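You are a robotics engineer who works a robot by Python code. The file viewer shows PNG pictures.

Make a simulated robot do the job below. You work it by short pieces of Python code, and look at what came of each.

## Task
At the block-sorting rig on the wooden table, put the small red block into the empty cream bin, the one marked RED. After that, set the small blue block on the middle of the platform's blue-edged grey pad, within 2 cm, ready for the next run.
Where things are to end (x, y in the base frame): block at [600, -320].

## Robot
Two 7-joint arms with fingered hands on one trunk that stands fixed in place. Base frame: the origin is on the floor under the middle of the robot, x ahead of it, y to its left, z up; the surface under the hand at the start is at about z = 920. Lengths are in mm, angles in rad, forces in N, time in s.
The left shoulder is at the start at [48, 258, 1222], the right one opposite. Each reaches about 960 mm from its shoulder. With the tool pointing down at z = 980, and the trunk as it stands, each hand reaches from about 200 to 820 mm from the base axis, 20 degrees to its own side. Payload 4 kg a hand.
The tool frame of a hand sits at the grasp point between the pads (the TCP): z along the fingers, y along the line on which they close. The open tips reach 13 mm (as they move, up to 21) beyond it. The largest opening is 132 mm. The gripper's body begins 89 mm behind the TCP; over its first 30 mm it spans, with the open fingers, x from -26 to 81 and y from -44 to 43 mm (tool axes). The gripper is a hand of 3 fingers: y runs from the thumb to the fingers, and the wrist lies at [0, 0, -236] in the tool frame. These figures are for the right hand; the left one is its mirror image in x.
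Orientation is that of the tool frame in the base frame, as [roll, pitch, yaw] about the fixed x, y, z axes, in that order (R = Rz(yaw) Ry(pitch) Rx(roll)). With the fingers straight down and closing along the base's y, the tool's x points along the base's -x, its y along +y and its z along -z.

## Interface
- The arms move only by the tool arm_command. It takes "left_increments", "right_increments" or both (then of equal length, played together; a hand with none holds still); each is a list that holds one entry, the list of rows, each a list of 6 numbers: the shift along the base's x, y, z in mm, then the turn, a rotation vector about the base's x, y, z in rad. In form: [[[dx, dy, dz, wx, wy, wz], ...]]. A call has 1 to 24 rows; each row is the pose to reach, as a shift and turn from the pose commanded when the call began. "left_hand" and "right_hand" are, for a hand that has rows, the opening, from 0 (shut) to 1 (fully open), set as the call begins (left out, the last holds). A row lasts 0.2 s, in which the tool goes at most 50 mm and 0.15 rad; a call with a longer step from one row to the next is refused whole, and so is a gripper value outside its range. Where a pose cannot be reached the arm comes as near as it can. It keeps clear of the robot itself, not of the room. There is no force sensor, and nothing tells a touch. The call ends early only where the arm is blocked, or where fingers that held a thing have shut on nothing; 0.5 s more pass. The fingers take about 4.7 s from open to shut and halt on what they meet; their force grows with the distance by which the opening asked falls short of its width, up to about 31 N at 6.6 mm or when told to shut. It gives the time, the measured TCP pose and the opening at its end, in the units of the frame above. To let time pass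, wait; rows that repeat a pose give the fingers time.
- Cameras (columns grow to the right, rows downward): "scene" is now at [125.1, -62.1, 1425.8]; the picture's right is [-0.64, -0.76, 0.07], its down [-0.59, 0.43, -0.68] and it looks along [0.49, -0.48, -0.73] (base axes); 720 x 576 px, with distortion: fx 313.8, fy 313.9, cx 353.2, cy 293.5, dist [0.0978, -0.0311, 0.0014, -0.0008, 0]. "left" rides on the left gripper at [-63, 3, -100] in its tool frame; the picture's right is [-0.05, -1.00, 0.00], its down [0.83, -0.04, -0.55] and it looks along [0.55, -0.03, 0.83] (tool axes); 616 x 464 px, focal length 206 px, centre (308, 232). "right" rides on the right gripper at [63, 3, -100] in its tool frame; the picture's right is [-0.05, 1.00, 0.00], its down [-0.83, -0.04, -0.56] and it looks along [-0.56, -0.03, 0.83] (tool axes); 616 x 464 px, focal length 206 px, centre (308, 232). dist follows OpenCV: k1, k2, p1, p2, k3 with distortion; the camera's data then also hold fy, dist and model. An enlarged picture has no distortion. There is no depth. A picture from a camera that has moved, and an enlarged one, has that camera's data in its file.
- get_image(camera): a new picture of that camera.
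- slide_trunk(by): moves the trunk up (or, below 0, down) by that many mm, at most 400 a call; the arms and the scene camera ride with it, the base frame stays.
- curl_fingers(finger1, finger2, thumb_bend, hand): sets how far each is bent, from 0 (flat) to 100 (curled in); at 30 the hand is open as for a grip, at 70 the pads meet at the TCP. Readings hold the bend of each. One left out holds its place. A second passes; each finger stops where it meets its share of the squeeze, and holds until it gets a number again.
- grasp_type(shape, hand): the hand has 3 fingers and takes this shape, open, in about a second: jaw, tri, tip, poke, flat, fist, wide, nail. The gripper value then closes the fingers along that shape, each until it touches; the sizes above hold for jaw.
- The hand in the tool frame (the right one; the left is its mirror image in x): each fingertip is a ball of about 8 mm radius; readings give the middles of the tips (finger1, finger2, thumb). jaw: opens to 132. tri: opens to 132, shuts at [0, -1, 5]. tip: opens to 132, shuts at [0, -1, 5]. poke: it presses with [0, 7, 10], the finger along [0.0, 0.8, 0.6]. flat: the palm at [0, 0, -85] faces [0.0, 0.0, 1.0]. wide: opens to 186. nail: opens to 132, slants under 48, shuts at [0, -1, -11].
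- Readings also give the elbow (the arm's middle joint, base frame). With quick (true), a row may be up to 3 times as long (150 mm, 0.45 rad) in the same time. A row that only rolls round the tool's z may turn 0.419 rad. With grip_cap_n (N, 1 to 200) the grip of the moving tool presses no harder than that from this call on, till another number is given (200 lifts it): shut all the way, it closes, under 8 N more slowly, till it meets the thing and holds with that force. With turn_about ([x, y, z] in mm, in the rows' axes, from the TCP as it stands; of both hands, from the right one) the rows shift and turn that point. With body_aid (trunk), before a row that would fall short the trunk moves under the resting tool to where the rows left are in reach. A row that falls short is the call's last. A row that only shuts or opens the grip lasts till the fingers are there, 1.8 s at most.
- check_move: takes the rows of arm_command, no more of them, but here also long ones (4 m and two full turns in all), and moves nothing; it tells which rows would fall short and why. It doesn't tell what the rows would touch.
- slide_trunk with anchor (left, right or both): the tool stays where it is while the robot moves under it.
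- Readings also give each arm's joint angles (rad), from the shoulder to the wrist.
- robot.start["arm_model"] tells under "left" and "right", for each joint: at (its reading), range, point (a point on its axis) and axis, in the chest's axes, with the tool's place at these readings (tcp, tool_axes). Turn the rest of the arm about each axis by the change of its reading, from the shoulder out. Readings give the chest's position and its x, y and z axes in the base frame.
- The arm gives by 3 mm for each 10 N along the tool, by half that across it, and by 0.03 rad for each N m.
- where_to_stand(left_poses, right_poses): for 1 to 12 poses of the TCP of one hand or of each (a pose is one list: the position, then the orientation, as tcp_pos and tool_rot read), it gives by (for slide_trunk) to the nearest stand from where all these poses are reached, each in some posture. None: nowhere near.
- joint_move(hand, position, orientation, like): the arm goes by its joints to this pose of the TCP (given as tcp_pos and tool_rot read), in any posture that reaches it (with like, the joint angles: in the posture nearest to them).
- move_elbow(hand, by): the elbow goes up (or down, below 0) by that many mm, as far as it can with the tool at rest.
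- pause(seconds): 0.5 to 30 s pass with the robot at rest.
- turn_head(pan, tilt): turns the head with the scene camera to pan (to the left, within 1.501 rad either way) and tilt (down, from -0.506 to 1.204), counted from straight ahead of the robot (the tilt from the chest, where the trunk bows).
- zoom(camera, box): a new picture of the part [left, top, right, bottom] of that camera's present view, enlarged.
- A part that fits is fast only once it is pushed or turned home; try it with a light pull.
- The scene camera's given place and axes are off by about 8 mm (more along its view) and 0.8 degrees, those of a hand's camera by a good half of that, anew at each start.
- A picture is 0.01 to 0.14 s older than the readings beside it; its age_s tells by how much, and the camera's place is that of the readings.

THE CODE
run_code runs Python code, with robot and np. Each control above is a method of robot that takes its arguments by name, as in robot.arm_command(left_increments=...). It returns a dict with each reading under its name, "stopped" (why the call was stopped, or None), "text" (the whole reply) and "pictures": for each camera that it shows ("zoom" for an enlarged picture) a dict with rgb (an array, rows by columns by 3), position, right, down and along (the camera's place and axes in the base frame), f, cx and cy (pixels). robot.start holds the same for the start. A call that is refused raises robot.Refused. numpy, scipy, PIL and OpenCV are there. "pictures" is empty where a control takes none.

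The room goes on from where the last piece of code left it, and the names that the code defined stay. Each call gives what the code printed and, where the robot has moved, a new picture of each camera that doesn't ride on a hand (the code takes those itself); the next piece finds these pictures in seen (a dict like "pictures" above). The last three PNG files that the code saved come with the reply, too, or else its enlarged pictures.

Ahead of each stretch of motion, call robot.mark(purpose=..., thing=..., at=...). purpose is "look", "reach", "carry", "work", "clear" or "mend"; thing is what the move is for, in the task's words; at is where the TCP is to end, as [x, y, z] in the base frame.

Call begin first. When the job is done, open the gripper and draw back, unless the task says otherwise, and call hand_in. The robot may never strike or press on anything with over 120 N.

Request:
begin()

```text
The code runs in /workdir/runs/start0.
t: 0.0
left_tcp_pos: [410.1, -66.6, 1274.4]
left_tool_rot: [3.14, -0.001, -3.141]
left_grip_width: 131.8
left_shape: jaw
left_bend: [30.0, 30.0, 30.0]
left_fingertips: [[-12.0, 73.2, 4.4], [11.8, 74.0, 5.3], [0.8, -75.6, 4.6]]
left_joint angles: [2.026, 0.117, -1.222, 1.34, -1.3, 2.011, -0.227]
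left_elbow: [366.0, 269.2, 1346.8]
right_tcp_pos: [360.6, -481.7, 1185.0]
right_tool_rot: [3.14, -0.002, -3.141]
right_grip_width: 132.0
right_shape: jaw
right_bend: [30.0, 30.0, 30.0]
right_fingertips: [[12.0, 74.0, 5.1], [-11.8, 73.9, 5.4], [-0.4, -74.7, 3.5]]
right_joint angles: [0.56, 2.251, -0.368, 1.887, -0.946, 1.536, 1.597]
right_elbow: [-11.0, -528.3, 1421.3]
trunk travel left (down, up): [-253.0, 209.0]
chest position: [10.9, -3.6, 1225.2]
chest axes: [[0.9933, 0.0006, -0.1157], [-0.0004, 1.0, 0.0021], [0.1157, -0.002, 0.9933]]
head pan, tilt: [-0.705, 0.731]
at 0 s; pictures: scene
```

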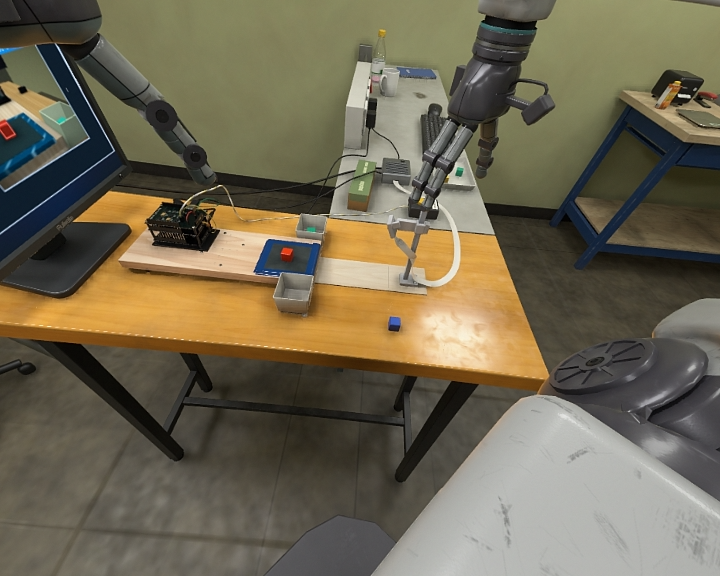

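```python
print(robot.start.keys())
print({k:v for k,v in robot.start['pictures']['scene'].items() if k!='rgb'})
print(robot.start['arm_model'])
z1=robot.zoom(camera='scene',box=[240,195,360,325])
z2=robot.zoom(camera='scene',box=[350,190,490,340])
z3=robot.zoom(camera='scene',box=[100,140,500,380])
for z in (z1,z2,z3): print({k:v for k,v in z['pictures']['zoom'].items() if k!='rgb'}, z['pictures']['zoom']['rgb'].shape)
```

```text
dict_keys(['stopped', 'text', 't', 'left_tcp_pos', 'left_tool_rot', 'left_grip_width', 'left_shape', 'left_bend', 'left_fingertips', 'left_joint angles', 'left_elbow', 'right_tcp_pos', 'right_tool_rot', 'right_grip_width', 'right_shape', 'right_bend', 'right_fingertips', 'right_joint angles', 'right_elbow', 'trunk travel left (down, up)', 'chest position', 'chest axes', 'head pan, tilt', 'pictures', 'arm_model'])
{'position': array([ 125.1,  -62.1, 1425.8]), 'right': array([-0.6432, -0.7621,  0.0734]), 'down': array([-0.5915,  0.4337, -0.6797]), 'along': array([ 0.4862, -0.4806, -0.7298]), 'f': 313.8, 'cx': 353.2, 'cy': 293.5, 'fy': 313.9, 'dist': array([ 0.0978, -0.0311,  0.0014, -0.0008,  0.    ]), 'model': 'radial', 'age_s': 0.023}
{'left': {'at': [2.0272, 0.11764, -1.22103, 1.34006, -1.30062, 2.01027, -0.22654], 'range': [[-1.15192, 2.96706], [-0.40143, 2.56563], [-2.56563, 2.56563], [0.03491, 2.51327], [-2.86234, 2.86234], [-2.00713, 2.00713], [-3.00197, 3.00197]], 'point': [[36.5, 187.2, 0.2], [36.5, 260.7, 0.1], [127.2, 272.7, 44.9], [337.2, 271.4, 160.8], [382.9, 176.8, 225.2], [358.3, -60.8, 331.5], [364.8, -61.0, 276.9]], 'axis': [[-0.0002, -1.0, 0.002], [-0.4432, 0.0019, 0.8964], [-0.8903, -0.118, -0.4399], [0.4523, -0.3422, -0.8236], [-0.1516, 0.8805, -0.4491], [0.9677, 0.2248, 0.114], [-0.1176, 0.003, 0.9931]], 'slides': [False,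 False, False, False, False, False, False], 'tcp': [386.1, -61.5, 96.8], 'tool_axes': [[-0.9931, -0.0002, -0.1176], [0.0002, 1.0, -0.003], [0.1176, -0.003, -0.9931]]}, 'right': {'at': [0.56077, 2.25078, -0.36914, 1.8874, -0.94597, 1.53589, 1.59698], 'range': [[-1.15192, 2.96706], [-0.40143, 2.56563], [-2.56563, 2.56563], [0.03491, 2.51327], [-2.86234, 2.86234], [-2.00713, 2.00713], [-3.00197, 3.00197]], 'point': [[36.4, -182.1, 1.0], [36.4, -255.7, 1.1], [2.1, -334.8, 55.4], [-48.2, -526.5, 190.4], [69.7, -548.8, 218.8], [320.2, -477.0, 239.3], [326.7, -477.2, 184.7]], 'axis': [[-0.0002, -1.0, 0.002], [-0.8453, -0.0009, -0.5342], [-0.3361, -0.7765, 0.5331], [-0.0824, 0.588, 0.8046], [0.9962, 0.0265, 0.0826], [-0.0261, 0.9996, -0.0062], [0.1175, -0.0031, -0.9931]], 'slides': [False, False, False, False, False, False, False], 'tcp': [348.0, -477.8, 4.6], 'tool_axes': [[-0.9931, -0.0004, -0.1175], [0.0, 1.0, -0.0031], [0.1175, -0.0031, -0.9931]]}}
{'position': array([ 125.1,  -62.1, 1425.8]), 'right': array([-0.6432, -0.7621,  0.0734]), 'down': array([-0.5915,  0.4337, -0.6797]), 'along': array([ 0.4862, -0.4806, -0.7298]), 'f': 1405.7, 'cx': 594.8, 'cy': 437.4, 'age_s': 0.023} (579, 720, 3)
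{'position': array([ 125.1,  -62.1, 1425.8]), 'right': array([-0.6432, -0.7621,  0.0734]), 'down': array([-0.5915,  0.4337, -0.6797]), 'along': array([ 0.4862, -0.4806, -0.7298]), 'f': 1219.5, 'cx': 104.6, 'cy': 398.5, 'age_s': 0.023} (579, 720, 3)
{'position': array([ 125.1,  -62.1, 1425.8]), 'right': array([-0.6432, -0.7621,  0.0734]), 'down': array([-0.5915,  0.4337, -0.6797]), 'along': array([ 0.4862, -0.4806, -0.7298]), 'f': 586.3, 'cx': 450.7, 'cy': 349.7, 'age_s': 0.023} (579, 720, 3)
at 0 s; pictures: 002_zoom.png, 003_zoom.png, 004_zoom.png
```

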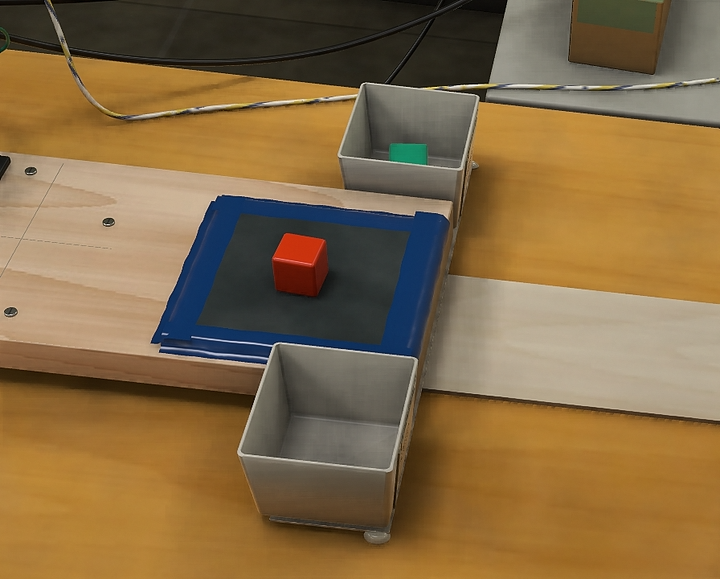

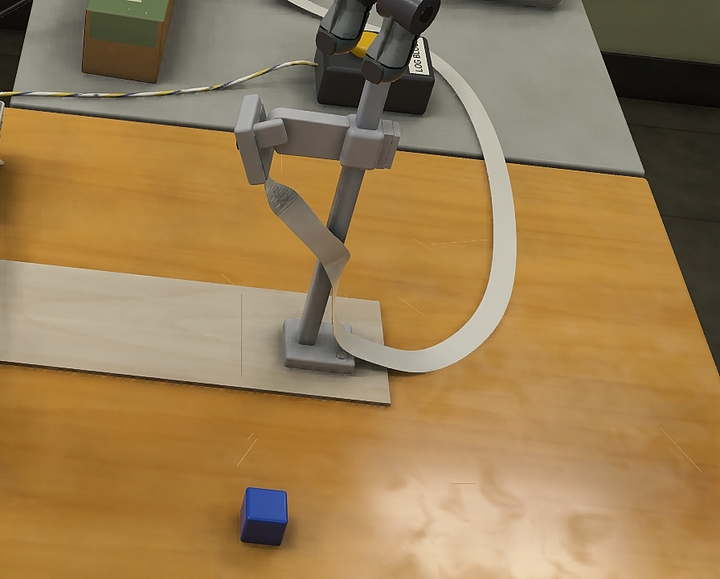

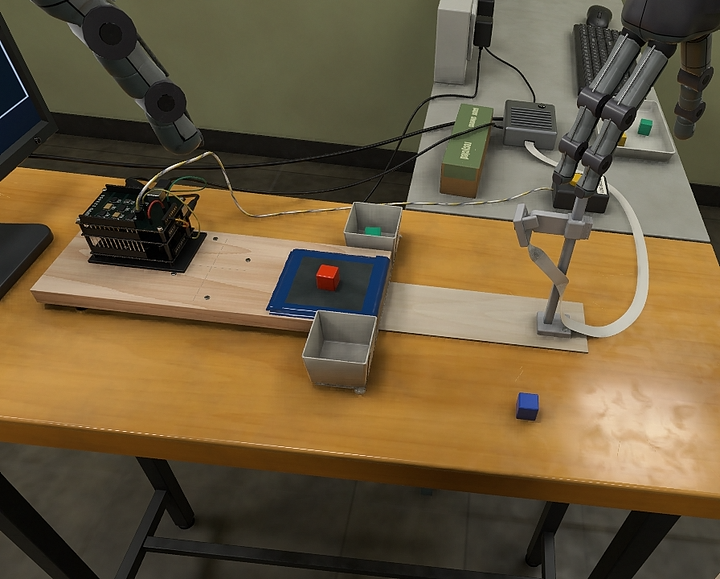

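```python
from PIL import Image
import cv2
def ray(c,u,v):
    if 'dist' in c:
        K=np.array([[c['f'],0,c['cx']],[0,c.get('fy',c['f']),c['cy']],[0,0,1]])
        x,y=cv2.undistortPoints(np.array([[[u,v]]],float),K,np.array(c['dist']))[0,0]
    else:
        x=(u-c['cx'])/c['f'];y=(v-c['cy'])/c['f']
    d=c['right']*x+c['down']*y+c['along']
    return d/np.linalg.norm(d)
def hit(c,u,v,z):
    d=ray(c,u,v);p=np.array(c['position'])
    return p+d*(z-p[2])/d[2]
def proj(c,P):
    d=np.array(P)-c['position']
    zc=d@c['along']
    return np.array([c['cx']+c['f']*(d@c['right'])/zc,c['cy']+c['f']*(d@c['down'])/zc])
def tri(*obs):
    A=np.zeros((3,3));b=np.zeros(3)
    for c,u,v in obs:
        d=ray(c,u,v);M=np.eye(3)-np.outer(d,d);A+=M;b+=M@c['position']
    P=np.linalg.solve(A,b)
    res=[np.linalg.norm(np.cross(P-c['position'],ray(c,u,v))) for c,u,v in obs]
    return P,res
np.set_printoptions(precision=1,suppress=True)
Z1=z1['pictures']['zoom'];Z2=z2['pictures']['zoom'];Z3=z3['pictures']['zoom']
for z in (920,940,960):
    print(z,'pad',[hit(Z1,u,v,z) for u,v in [(241,214),(408,231),(381,344),(198,324)]], hit(Z1,308,275,z))
    print('blue',[hit(Z2,u,v,z) for u,v in [(241,541),(279,546)]])
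    print('bin',[hit(Z1,u,v,z) for u,v in [(263,516),(386,530)]])
r=robot.get_image(camera='right');R0=r['pictures']['right'];Image.fromarray(R0['rgb']).save('r0.png')
l=robot.get_image(camera='left');L0=l['pictures']['left'];Image.fromarray(L0['rgb']).save('l0.png')
print({k:v for k,v in R0.items() if k!='rgb'})
```

```text
920 pad [array([ 711.4, -344.7,  920. ]), array([ 645.7, -412.3,  920. ]), array([ 578.2, -348.2,  920. ]), array([ 645.3, -280.6,  920. ])] [ 645.7 -347.   920. ]
blue [array([ 343. , -387.4,  920. ]), array([ 328.7, -401.1,  920. ])]
bin [array([ 514.8, -240.2,  920. ]), array([ 474.6, -280.3,  920. ])]
940 pad [array([ 688.2, -333.5,  940. ]), array([ 625.2, -398.5,  940. ]), array([ 560.3, -336.8,  940. ]), array([ 624.7, -271.9,  940. ])] [ 625.1 -335.7  940. ]
blue [array([ 334.4, -374.5,  940. ]), array([ 320.7, -387.7,  940. ])]
bin [array([ 499.4, -233.2,  940. ]), array([ 460.8, -271.7,  940. ])]
960 pad [array([ 665. , -322.3,  960. ]), array([ 604.6, -384.7,  960. ]), array([ 542.4, -325.5,  960. ]), array([ 604.2, -263.3,  960. ])] [ 604.5 -324.4  960. ]
blue [array([ 325.8, -361.7,  960. ]), array([ 312.6, -374.3,  960. ])]
bin [array([ 484. , -226.1,  960. ]), array([ 447., -263.,  960.])]
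{'position': array([ 298.3, -479.7, 1285.8]), 'right': array([ 0.1,  1. , -0. ]), 'down': array([ 0.8, -0. ,  0.6]), 'along': array([ 0.6, -0. , -0.8]), 'f': 205.9, 'cx': 308.0, 'cy': 232.0, 'age_s': 0.028}
at 0 s; pictures: r0.png, l0.png
```

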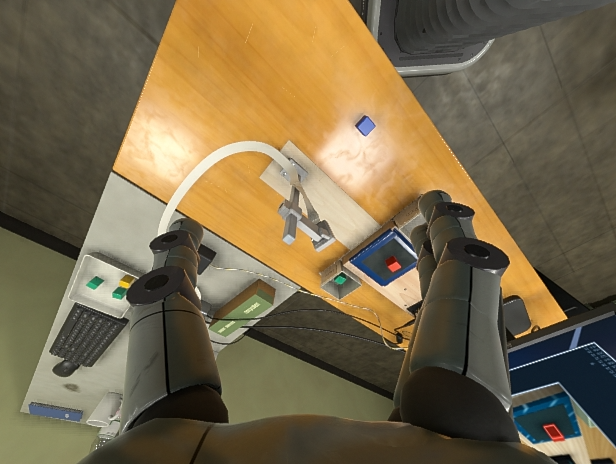

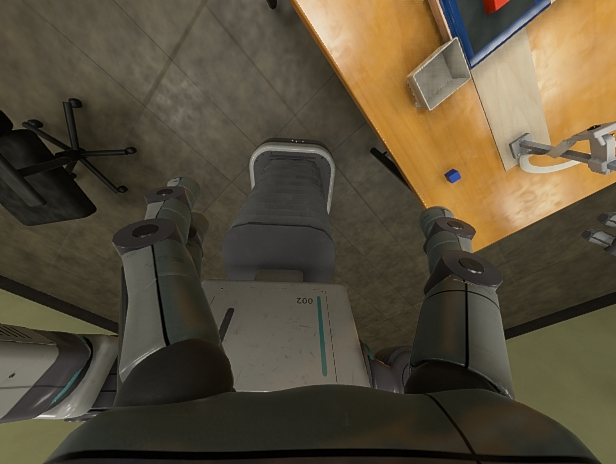

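```python
def zm(cam,box,name):
    c=robot.zoom(camera=cam,box=box)['pictures']['zoom'];Image.fromarray(c['rgb']).save(name+'.png');return c
RZ1=zm('right',[320,190,450,300],'a')
RZ2=zm('right',[255,100,395,260],'b')
LZ1=zm('left',[395,0,545,115],'c')
```

```text
at 0 s; pictures: a.png, b.png, c.png
```

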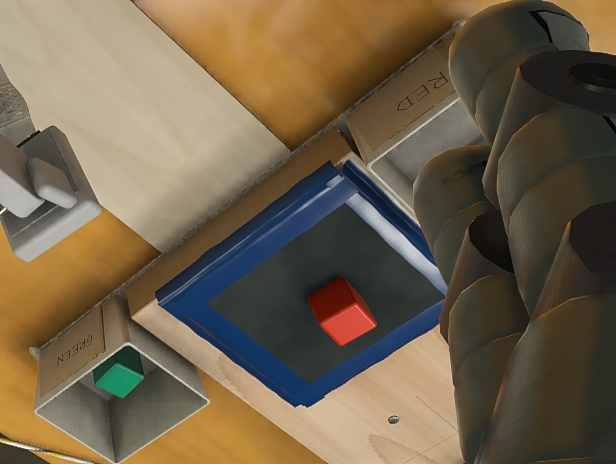

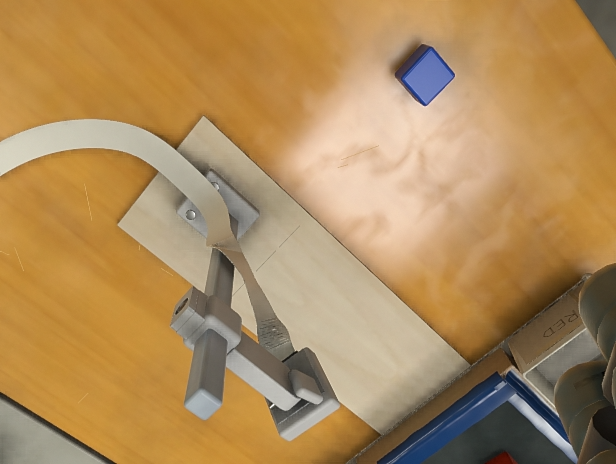

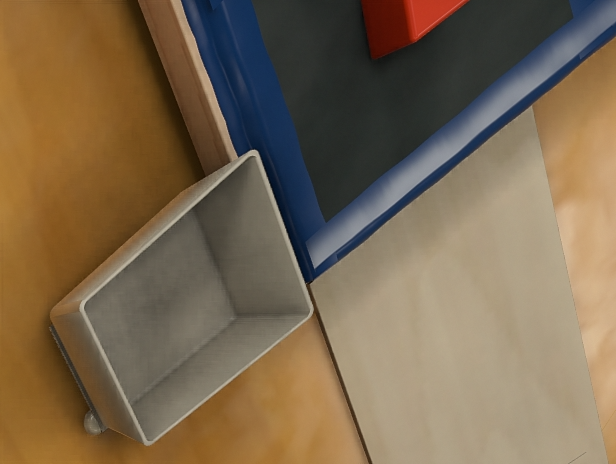

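```python
T={}
def t(n,*o):
    P,res=tri(*o);T[n]=P;print(n,P,np.array(res))
t('padFR',(Z1,408,231),(RZ1,207,303),(LZ1,573,17))
t('padNR',(Z1,381,344),(RZ1,346,202),(LZ1,326,222))
t('padNR_hands',(RZ1,346,202),(LZ1,326,222))
t('padFR_hands',(RZ1,207,303),(LZ1,573,17))
t('padFL',(Z1,241,214),(RZ1,309,383))
t('padNL',(Z1,198,324),(RZ1,446,296))
t('binFL',(Z1,275,344),(LZ1,255,151))
t('binFR',(Z1,417,358),(LZ1,312,313),(RZ1,368,166))
t('binFRh',(LZ1,312,313),(RZ1,368,166))
t('binNR',(Z1,390,472),(LZ1,148,444))
t('binNL',(Z1,238,454),(LZ1,80,304))
t('redFL',(Z1,285,233),(RZ1,341,346))
t('redFR',(Z1,326,239),(RZ1,321,322))
t('redNR',(Z1,315,265),(RZ1,357,301))
t('redNL',(Z1,272,260),(RZ1,377,325))
t('blueFL',(Z2,247,487),(RZ2,427,105))
t('blueFR',(Z2,287,490),(RZ2,400,77))
t('blueNR',(Z2,286,523),(RZ2,428,46))
t('blueNL',(Z2,243,519),(RZ2,455,75))
t('plankNR',(Z2,390,404),(RZ2,204,116))
t('plankFR',(Z2,380,301),(RZ2,118,224))
t('camtop',(Z2,247,110),(RZ2,310,418))
LZ2=zm('left',[430,110,616,220],'c')
Z4=zm('scene',[260,232,320,282],'a')
Z5=zm('scene',[370,300,420,345],'b')
```

```text
padFR [ 597.4 -380.8  960. ] [5.2 2.3 5.8]
padNR [ 538.9 -322.7  958.7] [4.1 1.6 4.9]
padNR_hands [ 539.  -321.9  954.7] [2.6 2.6]
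padFR_hands [ 597.3 -380.9  955.4] [3.2 3.2]
padFL [ 662.  -321.8  959.1] [2.6 2.6]
padNL [ 602.2 -263.3  958.9] [2.2 2.2]
binFL [ 550.2 -272.7  980.7] [2.4 2.4]
binFR [ 510.1 -323.   971.9] [4.1 5.1 1.7]
binFRh [ 510.1 -322.   968. ] [2.8 2.8]
binNR [ 461.1 -272.9  974.3] [2.9 2.9]
binNL [ 505.  -226.9  977.5] [2.2 2.2]
redFL [ 613.7 -320.2  979.7] [2.4 2.4]
redFR [ 596.5 -333.   980.9] [2.9 2.9]
redNR [ 583.6 -318.4  980.9] [2.6 2.6]
redNL [ 601.  -305.   978.9] [2.2 2.2]
blueFL [ 354.2 -395.7  948. ] [0.8 0.8]
blueFR [ 340.4 -410.7  948.1] [0.8 0.8]
blueNR [ 327.5 -397.3  944.8] [1. 1.]
blueNL [ 341.8 -381.9  944.7] [0.3 0.3]
plankNR [ 355.4 -513.3  934. ] [1.4 1.4]
plankFR [ 411.9 -569.2  939.7] [0.3 0.3]
camtop [ 453.  -465.6 1087.8] [3.2 3.2]
at 0 s; pictures: c.png, a.png, b.png
```

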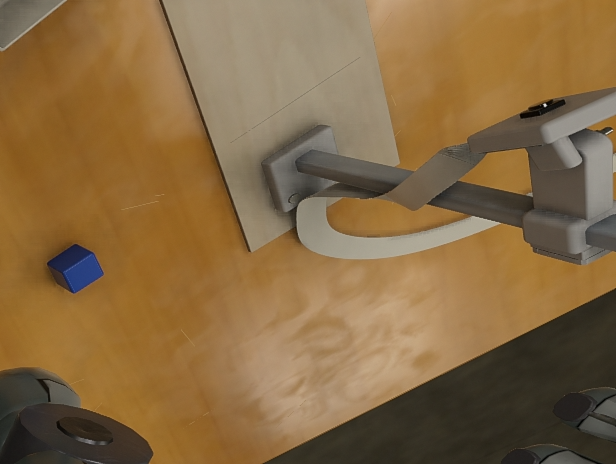

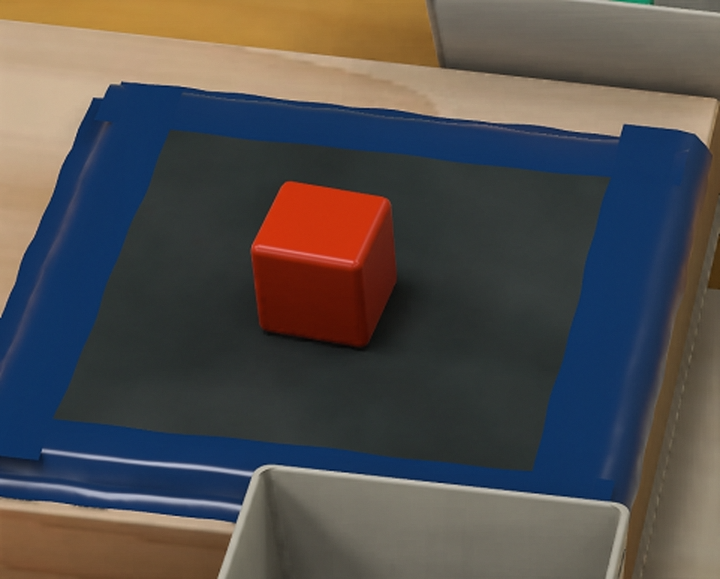

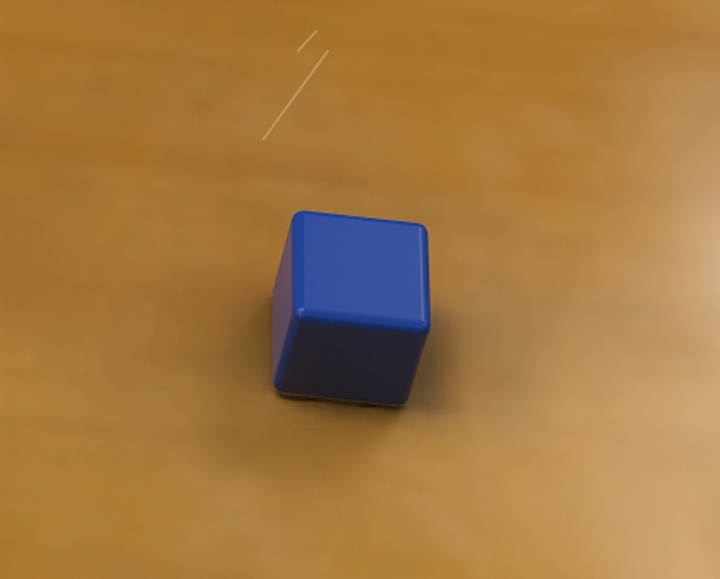

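```python
Z6=zm('scene',[385,60,565,230],'a')
Z7=zm('scene',[375,165,465,290],'b')
Z8=zm('scene',[0,0,260,300],'c')
```

```text
at 0 s; pictures: a.png, b.png, c.png
```

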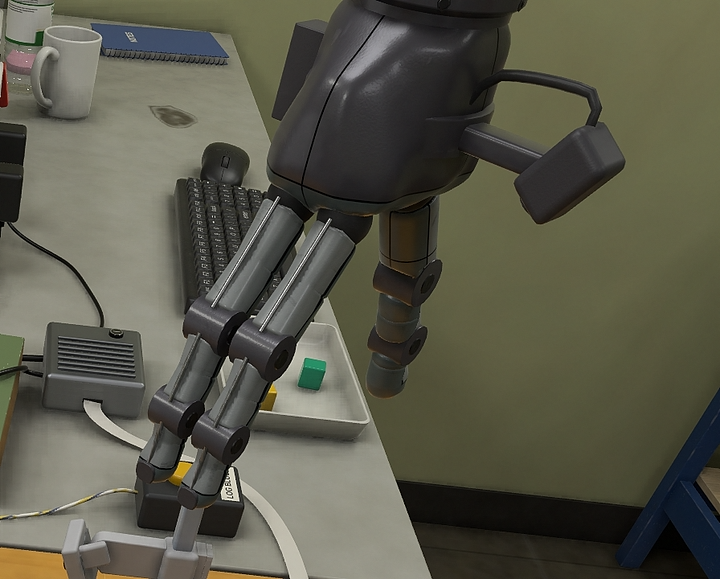

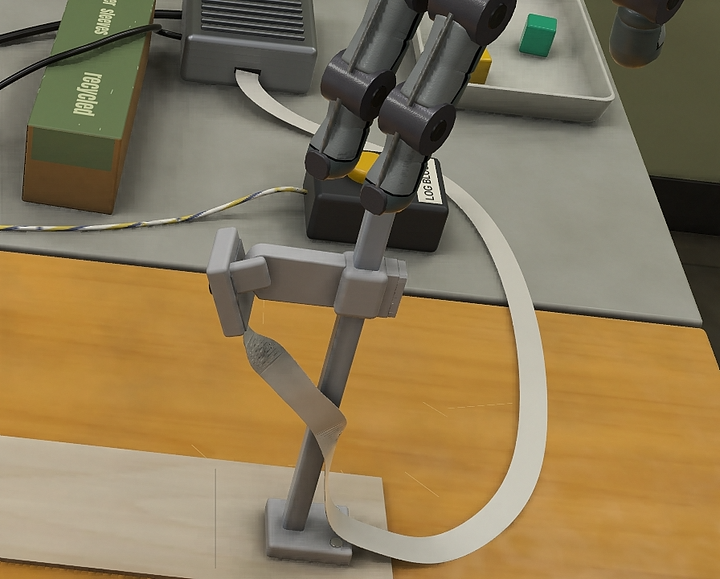

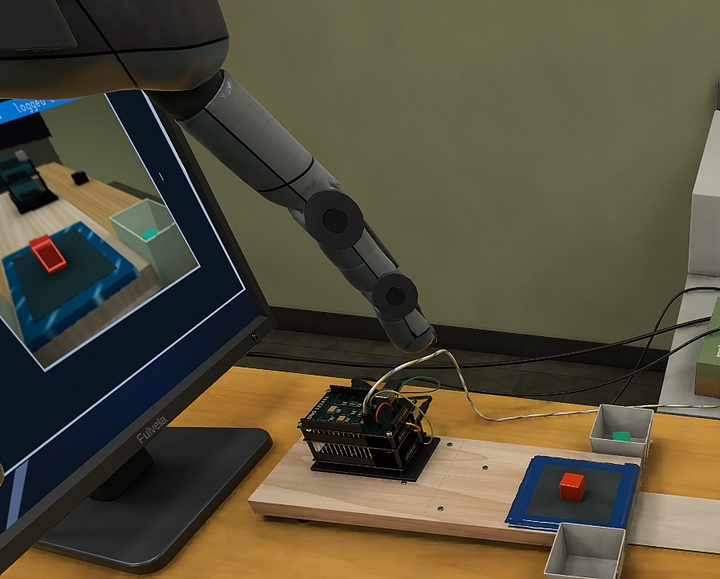

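```python
from scipy.spatial.transform import Rotation as Rot
from scipy.interpolate import CubicSpline, PchipInterpolator
t('postbase',(Z2,310,341),(LZ2,303,162))
for z in (1100,1120,1140): print(z,hit(RZ2,204,404,z))
t('camhead_low',(Z2,254,181),(LZ2,470,142))
t('ribbon',(Z2,348,258),(LZ2,416,209),(RZ2,208,244))
t('blue_top3',(Z2,266,505),(RZ2,427.5,75.5),(LZ2,86,273))
t('blue_top_h',(RZ2,427.5,75.5),(LZ2,86,273))
t('plankNR3',(Z2,390,404),(RZ2,204,116),(LZ2,250,251))
t('plankNRh',(RZ2,204,116),(LZ2,250,251))
Rdown=Rot.from_matrix(np.diag([-1.,1,-1]))
def Ryaw(deg): return Rot.from_euler('z',deg,degrees=True)*Rdown
cmd={'p':np.array(robot.start['right_tcp_pos'],float),'R':Rot.from_euler('xyz',robot.start['right_tool_rot'])}
def plan(ctrl,R1=None,n=None,step=38,rot_end=1.0,rot_start=0.0):
    # Bezier curve through control points, eased in time
    P=np.array([cmd['p']]+[np.array(c,float) for c in ctrl])
    R1=cmd['R'] if R1 is None else R1
    rv=(R1*cmd['R'].inv()).as_rotvec()
    from math import comb
    u=np.linspace(0,1,400);k=len(P)-1
    C=sum(comb(k,i)*((1-u)**(k-i)*u**i)[:,None]*P[i] for i in range(k+1))
    s=np.r_[0,np.cumsum(np.linalg.norm(np.diff(C,axis=0),axis=1))]
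    if n is None: n=int(max(2,np.ceil(1.35*s[-1]/step),np.ceil(1.35*np.linalg.norm(rv)/(rot_end-rot_start)/0.13)))
    tt=np.arange(1,n+1)/n
    e=0.35*tt+0.65*(3*tt**2-2*tt**3)
    rows=[]
    for a in e:
        p=np.array([np.interp(a*s[-1],s,C[:,j]) for j in range(3)])
        rows.append([float(x) for x in np.r_[p-cmd['p'],rv*np.clip((a-rot_start)/(rot_end-rot_start),0,1)]])
    return rows,P[-1],R1
def show(r):
    for k in ('stopped','t','right_tcp_pos','right_tool_rot','right_grip_width','right_bend','right_fingertips','right_elbow','right_joint angles','chest position'): print(k,r.get(k))
def go(pl,**kw):
    rows,p,R=pl
    r=robot.arm_command(right_increments=[rows],**kw)
    cmd['p']=np.array(p,float);cmd['R']=R
    show(r);return r
pl=plan([[500,-390,1195],[599,-319,1150],[599,-319,1030]],Ryaw(-51),rot_end=0.85)
print(np.array(pl[0])[:,:3]+cmd['p'])
print(robot.check_move(right_increments=[pl[0]])['text'])
def pose(p,y): return [float(v) for v in list(p)+list(Ryaw(y).as_euler('xyz'))]
print(robot.where_to_stand(right_poses=[pose([599,-319,970],-51),pose([506,-274,950],-45),pose([341,-396,935],-45),pose([341,-396,1030],-45)])['text'])
```

```text
postbase [ 412.2 -503.1  935.3] [7. 7.]
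1100 [ 431.1 -507.6 1100. ]
1120 [ 416.8 -504.6 1120. ]
1140 [ 402.5 -501.6 1140. ]
camhead_low [ 439.9 -458.  1052. ] [6.9 6.9]
ribbon [ 403.5 -509.  1003.3] [4.6 5.4 1.3]
blue_top3 [ 341.  -394.7  941.6] [4.2 1.1 4.6]
blue_top_h [ 340.9 -393.2  937.2] [1.9 1.9]
plankNR3 [ 356.3 -513.2  924.8] [6.5 2.  7.3]
plankNRh [ 356.6 -513.   916.8] [3.3 3.3]
[[ 371.3 -474.7 1185.7]
 [ 387.2 -464.1 1186.2]
 [ 407.5 -450.7 1186.2]
 [ 431.2 -434.8 1185. ]
 [ 457.4 -417.1 1181.8]
 [ 484.9 -398.4 1175.8]
 [ 512.5 -379.4 1166.2]
 [ 538.8 -361.3 1152. ]
 [ 561.7 -345.4 1133. ]
 [ 579.3 -333.  1109.8]
 [ 590.7 -324.9 1084.9]
 [ 596.5 -320.8 1061.7]
 [ 598.6 -319.3 1042.8]
 [ 599.  -319.  1030. ]]
every row is in reach
right fingertips at the last pose, as now bent (base frame): [[648.0, -263.0, 1027.0], [663.0, -282.0, 1027.0], [540.0, -366.0, 1029.0]]
by: 0.0
at 0 s; pictures: scene
```

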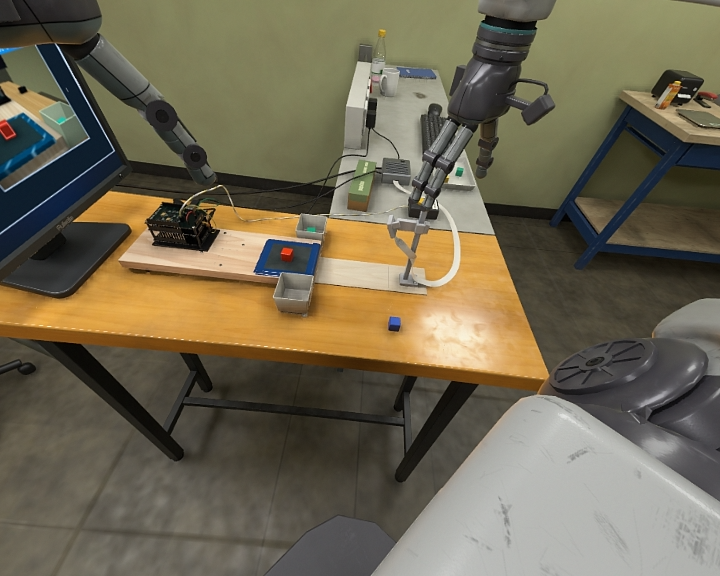

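```python
robot.mark(purpose='reach',thing='small red block',at=[599,-319,973])
pl=plan([[500,-390,1205],[599,-319,1150],[599,-319,1025]],Ryaw(-51),rot_end=0.85)
r=go(pl,right_hand=0.42)
R1=robot.get_image(camera='right')['pictures']['right'];Image.fromarray(R1['rgb']).save('a.png')
RZ3=zm('right',[230,140,390,280],'b')
Z9=zm('scene',[230,130,350,290],'c')
```

```text
stopped None
t 4.0
right_tcp_pos [597.6, -319.1, 1027.1]
right_tool_rot [-3.138, 0.006, 2.256]
right_grip_width 55.7
right_bend [53.0, 53.0, 53.0]
right_fingertips [[11.5, 36.4, 4.8], [-12.4, 36.1, 4.7], [0.1, -37.6, 4.2]]
right_elbow [269.6, -456.7, 1388.2]
right_joint angles [-0.707, 2.47, 0.48, 1.431, -0.888, 1.185, 2.758]
chest position [13.8, -2.1, 1225.2]
at 4 s; pictures: scene, a.png, b.png, c.png
```

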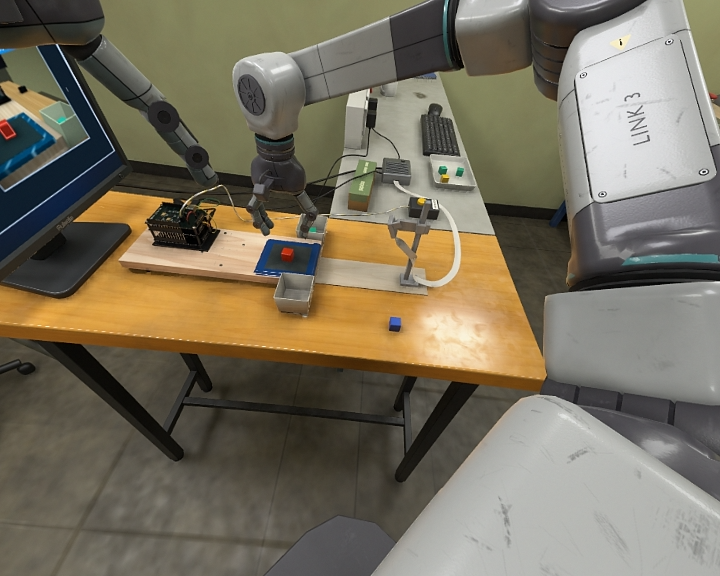

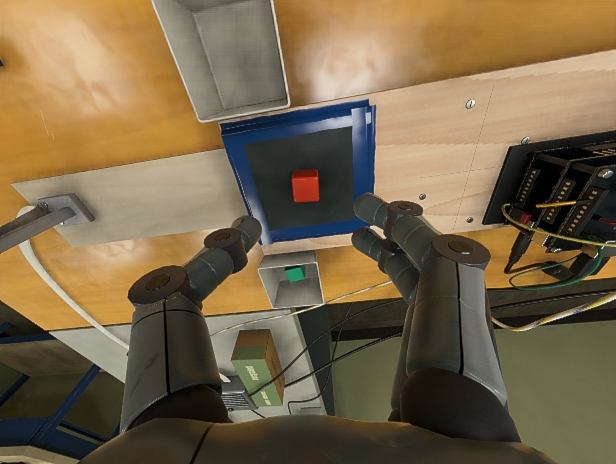

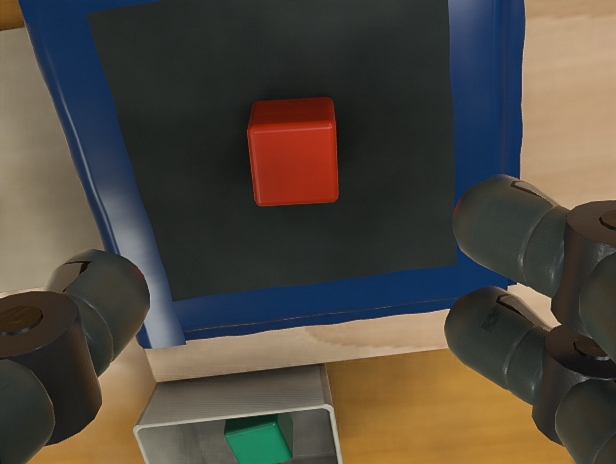

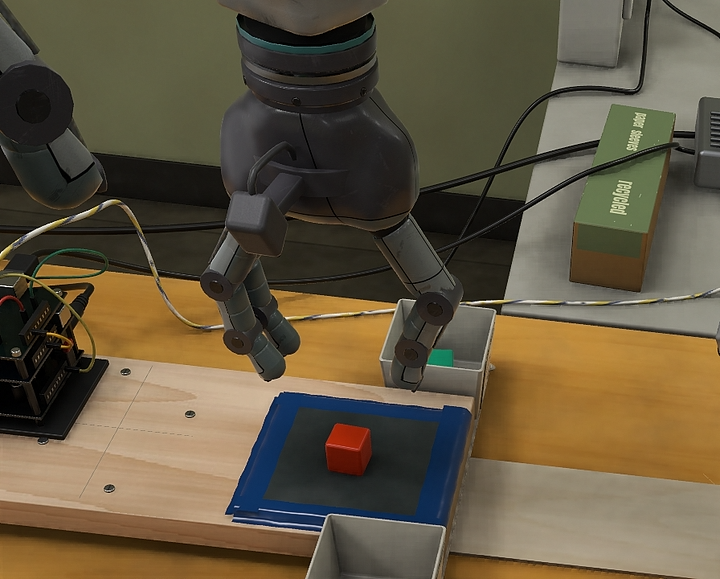

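```python
from scipy.optimize import least_squares
def tips(r):
    R=Rot.from_euler('xyz',r['right_tool_rot']);return [np.array(r['right_tcp_pos'])+R.apply(f) for f in r['right_fingertips']]
tp=tips(r)
print([proj(RZ3,p) for p in tp],[proj(Z9,p) for p in tp])
OBS={
'padFR':[('s',Z1,408,231),('r',RZ1,207,303),('l',LZ1,573,17),('r',RZ3,173,301),('s',Z9,439,420)],
'padNR':[('s',Z1,381,344),('r',RZ1,346,202),('l',LZ1,326,222),('r',RZ3,92,12),('s',Z9,419,513)],
'padFL':[('s',Z1,241,214),('r',RZ1,309,383),('r',RZ3,457,264),('s',Z9,298,408)],
'padNL':[('s',Z1,198,324),('r',RZ1,446,296),('r',R1,352,126),('s',Z9,263,499)],
'binFL':[('s',Z1,275,344),('l',LZ1,255,151),('r',R1,289,105)],
'binFR':[('s',Z1,417,358),('l',LZ1,312,313),('r',RZ1,368,166),('r',R1,199,121)],
'binNR':[('s',Z1,390,472),('l',LZ1,148,444)],
'binNL':[('s',Z1,238,454),('l',LZ1,80,304)],
'binfloorFL':[('s',Z1,292,415),('l',LZ1,193,207)],
'binfloorFR':[('l',LZ1,236,317),('r',R1,223,108)],
'redFL':[('s',Z1,285,233),('r',RZ1,341,346),('r',RZ3,338,202)],
'redFR':[('s',Z1,326,239),('r',RZ1,321,322),('r',RZ3,256,206)],
'redNR':[('s',Z1,315,265),('r',RZ1,357,301),('r',RZ3,248,125)],
'redNL':[('s',Z1,272,260),('r',RZ1,377,325),('r',RZ3,336,122)],
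'bluetop':[('s',Z2,266,505),('r',RZ2,427.5,75.5),('l',LZ2,86,273)],
'plankNR':[('s',Z2,390,404),('r',RZ2,204,116),('l',LZ2,250,251),('r',R1,11,184)],
'plankFR':[('s',Z2,380,301),('r',RZ2,118,224),('r',R1,72,246)],
}
FIX=[(tp[0],'r',RZ3,497,219),(tp[1],'r',RZ3,483,325),(tp[2],'r',RZ3,108,289),(tp[0],'s',Z9,270,366),(tp[1],'s',Z9,286,341),(tp[2],'s',Z9,408,376)]
def corr(c,x):
    M=np.c_[c['right'],c['down'],c['along']]
    M2=M@Rot.from_rotvec(x[3:]).as_matrix()
    d=dict(c);d['position']=c['position']+M@x[:3];d['right'],d['down'],d['along']=M2.T
    return d
def bundle():
    global CAL,PTS
    names=list(OBS)
    x0=np.r_[np.zeros(18),np.concatenate([tri(*[o[1:] for o in OBS[n]])[0] for n in names])]
    idx={'s':0,'r':6,'l':12}
    def f(x):
        res=[x[0:3]/6,x[3:6]/0.01,x[6:9]/3,x[9:12]/0.006,x[12:15]/3,x[15:18]/0.006]
        def e(P,k,c,u,v,s):
            cc=corr(c,x[idx[k]:idx[k]+6]);dep=(P-cc['position'])@cc['along']
            return (proj(cc,P)-[u,v])/c['f']*dep/(s+dep*0.002)
        for i,n in enumerate(names):
            for o in OBS[n]: res.append(e(x[18+3*i:21+3*i],*o,0.5))
        for o in FIX: res.append(e(*o,0.7))
        return np.concatenate(res)
    s=least_squares(f,x0,loss='soft_l1',x_scale='jac')
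    CAL={k:s.x[i:i+6] for k,i in idx.items()};PTS={n:s.x[18+3*i:21+3*i] for i,n in enumerate(names)}
    print('rms',np.sqrt(np.mean(s.fun**2)))
    for k in CAL: print(k,CAL[k][:3],np.degrees(CAL[k][3:]))
    for n in PTS: print(n,PTS[n])
bundle()
for k in ('red','pad','bin'):
    q=[PTS[k+s] for s in ('FL','FR','NR','NL')];a=(q[0]-q[1]+q[3]-q[2])/2;b=(q[2]-q[1]+q[3]-q[0])/2
    print(k,np.mean(q,0),np.linalg.norm(a),np.linalg.norm(b),np.degrees(np.arctan2(a[1],a[0])),np.degrees(np.arctan2(b[1],b[0]))-90)
```

```text
[array([512. , 197.7]), array([495.4, 314.9]), array([ 90.9, 277.1])] [array([275.1, 384. ]), array([291., 359.]), array([410.5, 393.4])]
rms 0.4790967213074537
s [-0.9  2.3  7.7] [-0.5  0.1  0.2]
r [ 0.4 -1.6 -4.8] [ 0.4  0.  -0. ]
l [-2.7  2.6 -2.8] [-0.2  0.3  0. ]
padFR [ 594.8 -380.5  956.3]
padNR [ 536.5 -321.6  955.1]
padFL [ 656.5 -319.7  955.1]
padNL [ 597.1 -260.9  955.5]
binFL [ 551.7 -277.   969.6]
binFR [ 506.7 -321.8  969.5]
binNR [ 459.4 -275.   967.1]
binNL [ 504.7 -229.2  968.2]
binfloorFL [ 541.  -277.2  934.2]
binfloorFR [ 506.9 -314.2  930.5]
redFL [ 608.8 -317.9  975.8]
redFR [ 592.8 -330.6  976.1]
redNR [ 580.  -315.2  975.7]
redNL [ 596.1 -302.5  975.1]
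bluetop [ 336.8 -393.4  940.4]
plankNR [ 352.6 -513.2  922.1]
plankFR [ 411.7 -572.8  922.9]
red [ 594.4 -316.6  975.7] 20.502123684345246 19.99628392677641 38.432535485951085 39.65034976805876
pad [ 596.2 -320.7  955.5] 86.17339350183497 83.24205338041898 44.81573891291821 45.00188588151141
bin [ 505.6 -275.7  968.6] 63.940015109784 66.84626680587405 45.119789146538736 44.92801958243075
at 4 s; pictures: none, as the robot has not moved
```

```python
cmd['p']=np.array(r['right_tcp_pos'],float)
robot.mark(purpose='reach',thing='small red block',at=[595,-317,974])
r=go(plan([[594.8,-316.8,1000],[594.8,-316.8,974]],n=4),right_hand=0.32)
RZ4=zm('right',[240,160,380,290],'b')
Z10=zm('scene',[250,205,330,285],'c')
tp=tips(r);print(tp,[proj(corr(RZ4,CAL['r']),p) for p in tp],[proj(corr(RZ4,CAL['r']),PTS['red'+s]) for s in ('FL','FR','NR','NL')])
```

```text
stopped None
t 5.3
right_tcp_pos [594.8, -316.7, 973.7]
right_tool_rot [-3.138, 0.004, 2.256]
right_grip_width 42.7
right_bend [58.0, 58.0, 57.0]
right_fingertips [[12.4, 29.2, 5.3], [-11.7, 28.6, 5.3], [0.0, -30.9, 3.8]]
right_elbow [280.4, -457.3, 1373.4]
right_joint angles [-0.791, 2.47, 0.475, 1.45, -0.92, 1.091, 2.78]
chest position [13.9, -2.1, 1225.0]
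[array([ 609.6, -288.6,  968.2]), array([ 624.3, -307.7,  968.3]), array([ 570.9, -336.3,  970. ])] [array([473.4, 155.3]), array([459.6, 276.8]), array([119.4, 240.2])] [array([359.6, 296.7]), array([240.9, 301.1]), array([227.6, 197.7]), array([358.2, 192.6])]
at 5 s; pictures: scene, b.png, c.png
```

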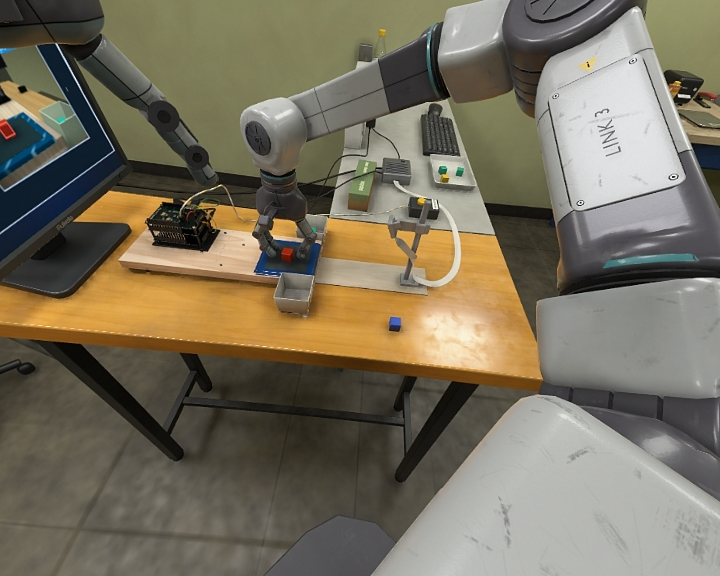

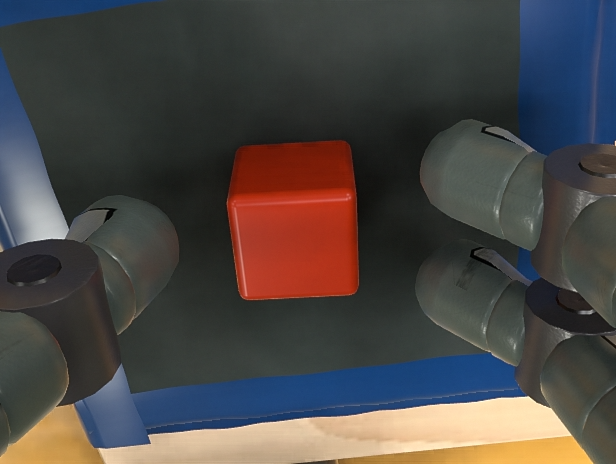

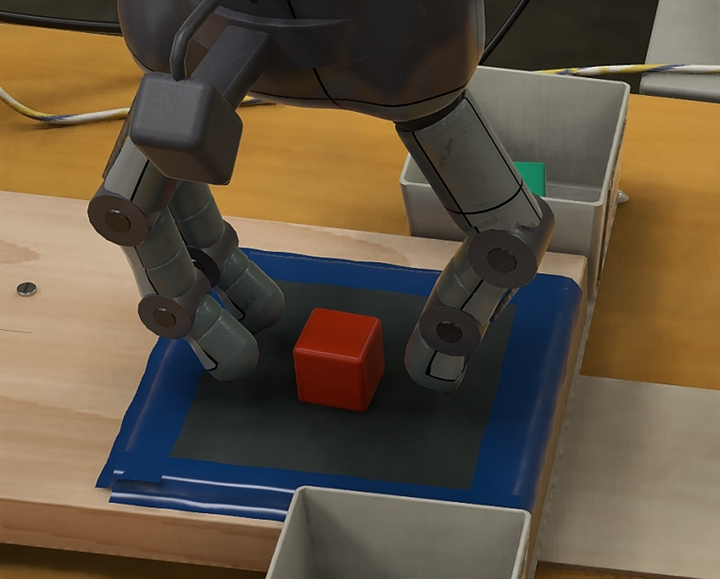

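```python
a=corr(RZ4,CAL['r']);b=corr(Z10,CAL['s'])
Rr=Rot.from_euler('xyz',r['right_tool_rot'])
def loc(P): return Rr.inv().apply(P-np.array(r['right_tcp_pos']))
for n,p,q in [('f1',(472,171),(230,352)),('f2',(463,287),(257,305)),('th',(128,246),(435,362)),('FL',(357,294),(314,308)),('FR',(241,299),(381,319)),('NR',(229,199),(364,362)),('NL',(355,195),(294,350)),('bNL',(349,142),(299,401)),('bNR',(237,147),(366,411))]:
    P,res=tri((a,*p),(b,*q));print(n,P,loc(P),np.array(res))
```

```text
f1 [ 609.9 -289.8  971.4] [11.3 28.7  2.1] [0.2 0.2]
f2 [ 625.4 -308.   970. ] [-12.6  29.2   3.6] [0.3 0.3]
th [ 572.5 -335.7  970.9] [ -0.6 -29.3   2.9] [0.1 0.1]
FL [ 607.8 -317.3  976.3] [-8.7  9.7 -2.6] [0.2 0.2]
FR [ 592.7 -330.5  975.8] [ -9.4 -10.3  -2. ] [0. 0.]
NR [ 580.6 -316.3  974.5] [  9.3 -10.8  -0.8] [0.4 0.4]
NL [ 595.9 -303.   975.4] [ 9.9  9.5 -1.7] [0.1 0.1]
bNL [ 595.9 -302.7  955.8] [10.2  9.8 17.8] [0.2 0.2]
bNR [ 580.1 -315.5  956.5] [ 10.3 -10.5  17.2] [0.1 0.1]
at 5 s; pictures: none, as the robot has not moved
```

```python
robot.mark(purpose='reach',thing='small red block',at=[595,-317,972])
rows=[[0,0,-2.,0,0,0]]*2
r=go((rows,cmd['p']+[0,0,-2],cmd['R']),right_hand=0.0,grip_cap_n=10)
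print(r['text'])
RZ5=zm('right',[240,160,380,290],'b')
Z11=zm('scene',[250,205,330,285],'c')
```

```text
stopped None
t 6.1
right_tcp_pos [596.5, -316.7, 972.6]
right_tool_rot [-3.138, 0.004, 2.256]
right_grip_width 28.0
right_bend [62.0, 62.0, 62.0]
right_fingertips [[11.9, 22.5, 5.0], [-12.3, 22.1, 4.6], [0.2, -22.2, 4.6]]
right_elbow [283.0, -456.4, 1369.1]
right_joint angles [-0.794, 2.47, 0.473, 1.449, -0.92, 1.087, 2.78]
chest position [13.9, -2.1, 1225.0]
t: 6.1
left_tcp_pos: [409.9, -66.6, 1274.1]
left_tool_rot: [3.14, -0.001, -3.141]
left_grip_width: 131.8
left_shape: jaw
left_bend: [30.0, 30.0, 30.0]
left_fingertips: [[-12.0, 73.2, 4.4], [11.8, 74.0, 5.3], [0.8, -75.6, 4.6]]
left_joint angles: [2.028, 0.115, -1.22, 1.342, -1.299, 2.011, -0.222]
left_elbow: [365.8, 269.1, 1347.6]
right_tcp_pos: [596.5, -316.7, 972.6]
right_tool_rot: [-3.138, 0.004, 2.256]
right_grip_width: 28.0
right_shape: jaw
right_bend: [62.0, 62.0, 62.0]
right_fingertips: [[11.9, 22.5, 5.0], [-12.3, 22.1, 4.6], [0.2, -22.2, 4.6]]
right_joint angles: [-0.794, 2.47, 0.473, 1.449, -0.92, 1.087, 2.78]
right_elbow: [283.0, -456.4, 1369.1]
right joints allow a turn about the tool's z of: [0.175, -5.76]
trunk travel left (down, up): [-253.0, 209.0]
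chest position: [13.9, -2.1, 1225.0]
chest axes: [[0.9931, 0.0002, -0.1171], [0.0, 1.0, 0.0015], [0.1171, -0.0014, 0.9931]]
head pan, tilt: [-0.705, 0.731]
at 6 s; pictures: scene, b.png, c.png
```

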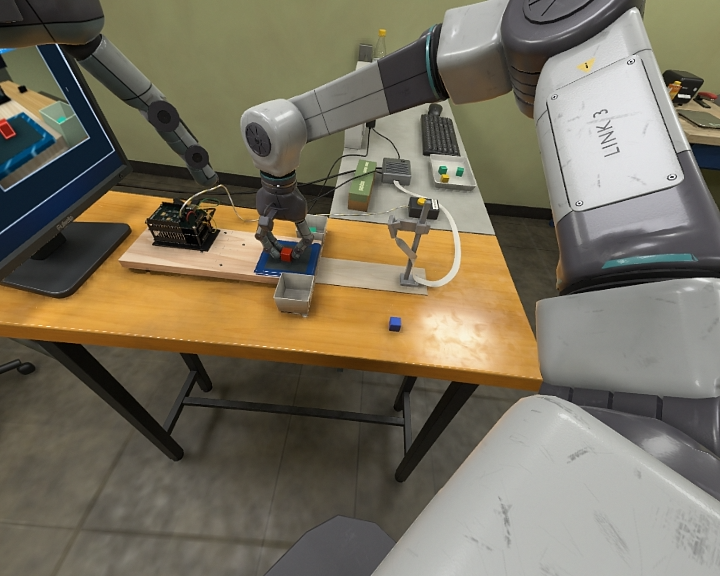

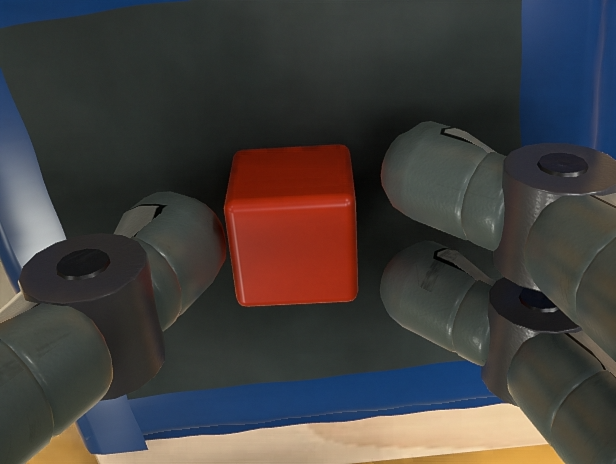

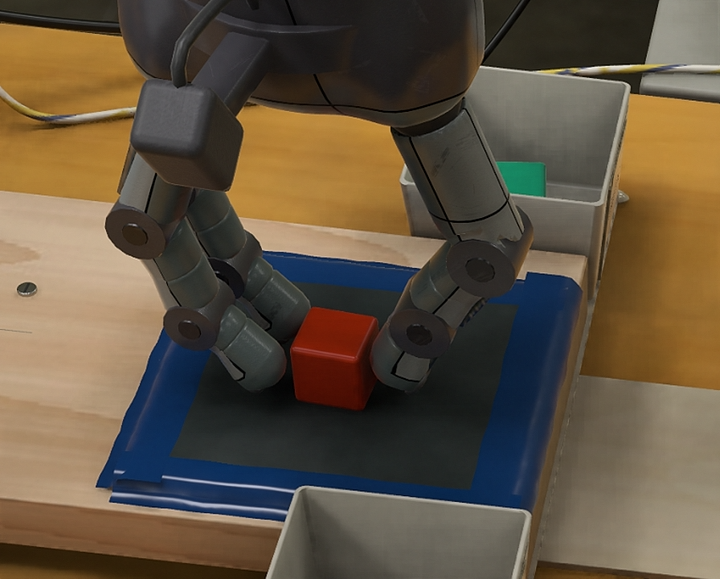

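```python
r=go(([[0,0,0,0,0,0]],cmd['p'],cmd['R']),right_hand=0.0)
RZ5=zm('right',[240,160,380,290],'b')
Z11=zm('scene',[250,205,330,285],'c')
```

```text
stopped None
t 7.1
right_tcp_pos [596.6, -316.8, 972.6]
right_tool_rot [-3.138, 0.004, 2.256]
right_grip_width 18.4
right_bend [64.0, 64.0, 66.0]
right_fingertips [[12.0, 18.2, 5.0], [-11.5, 17.8, 5.0], [-0.1, -14.7, 3.9]]
right_elbow [283.0, -456.4, 1369.1]
right_joint angles [-0.794, 2.47, 0.473, 1.449, -0.92, 1.087, 2.78]
chest position [14.0, -2.1, 1225.0]
at 7 s; pictures: scene, b.png, c.png
```

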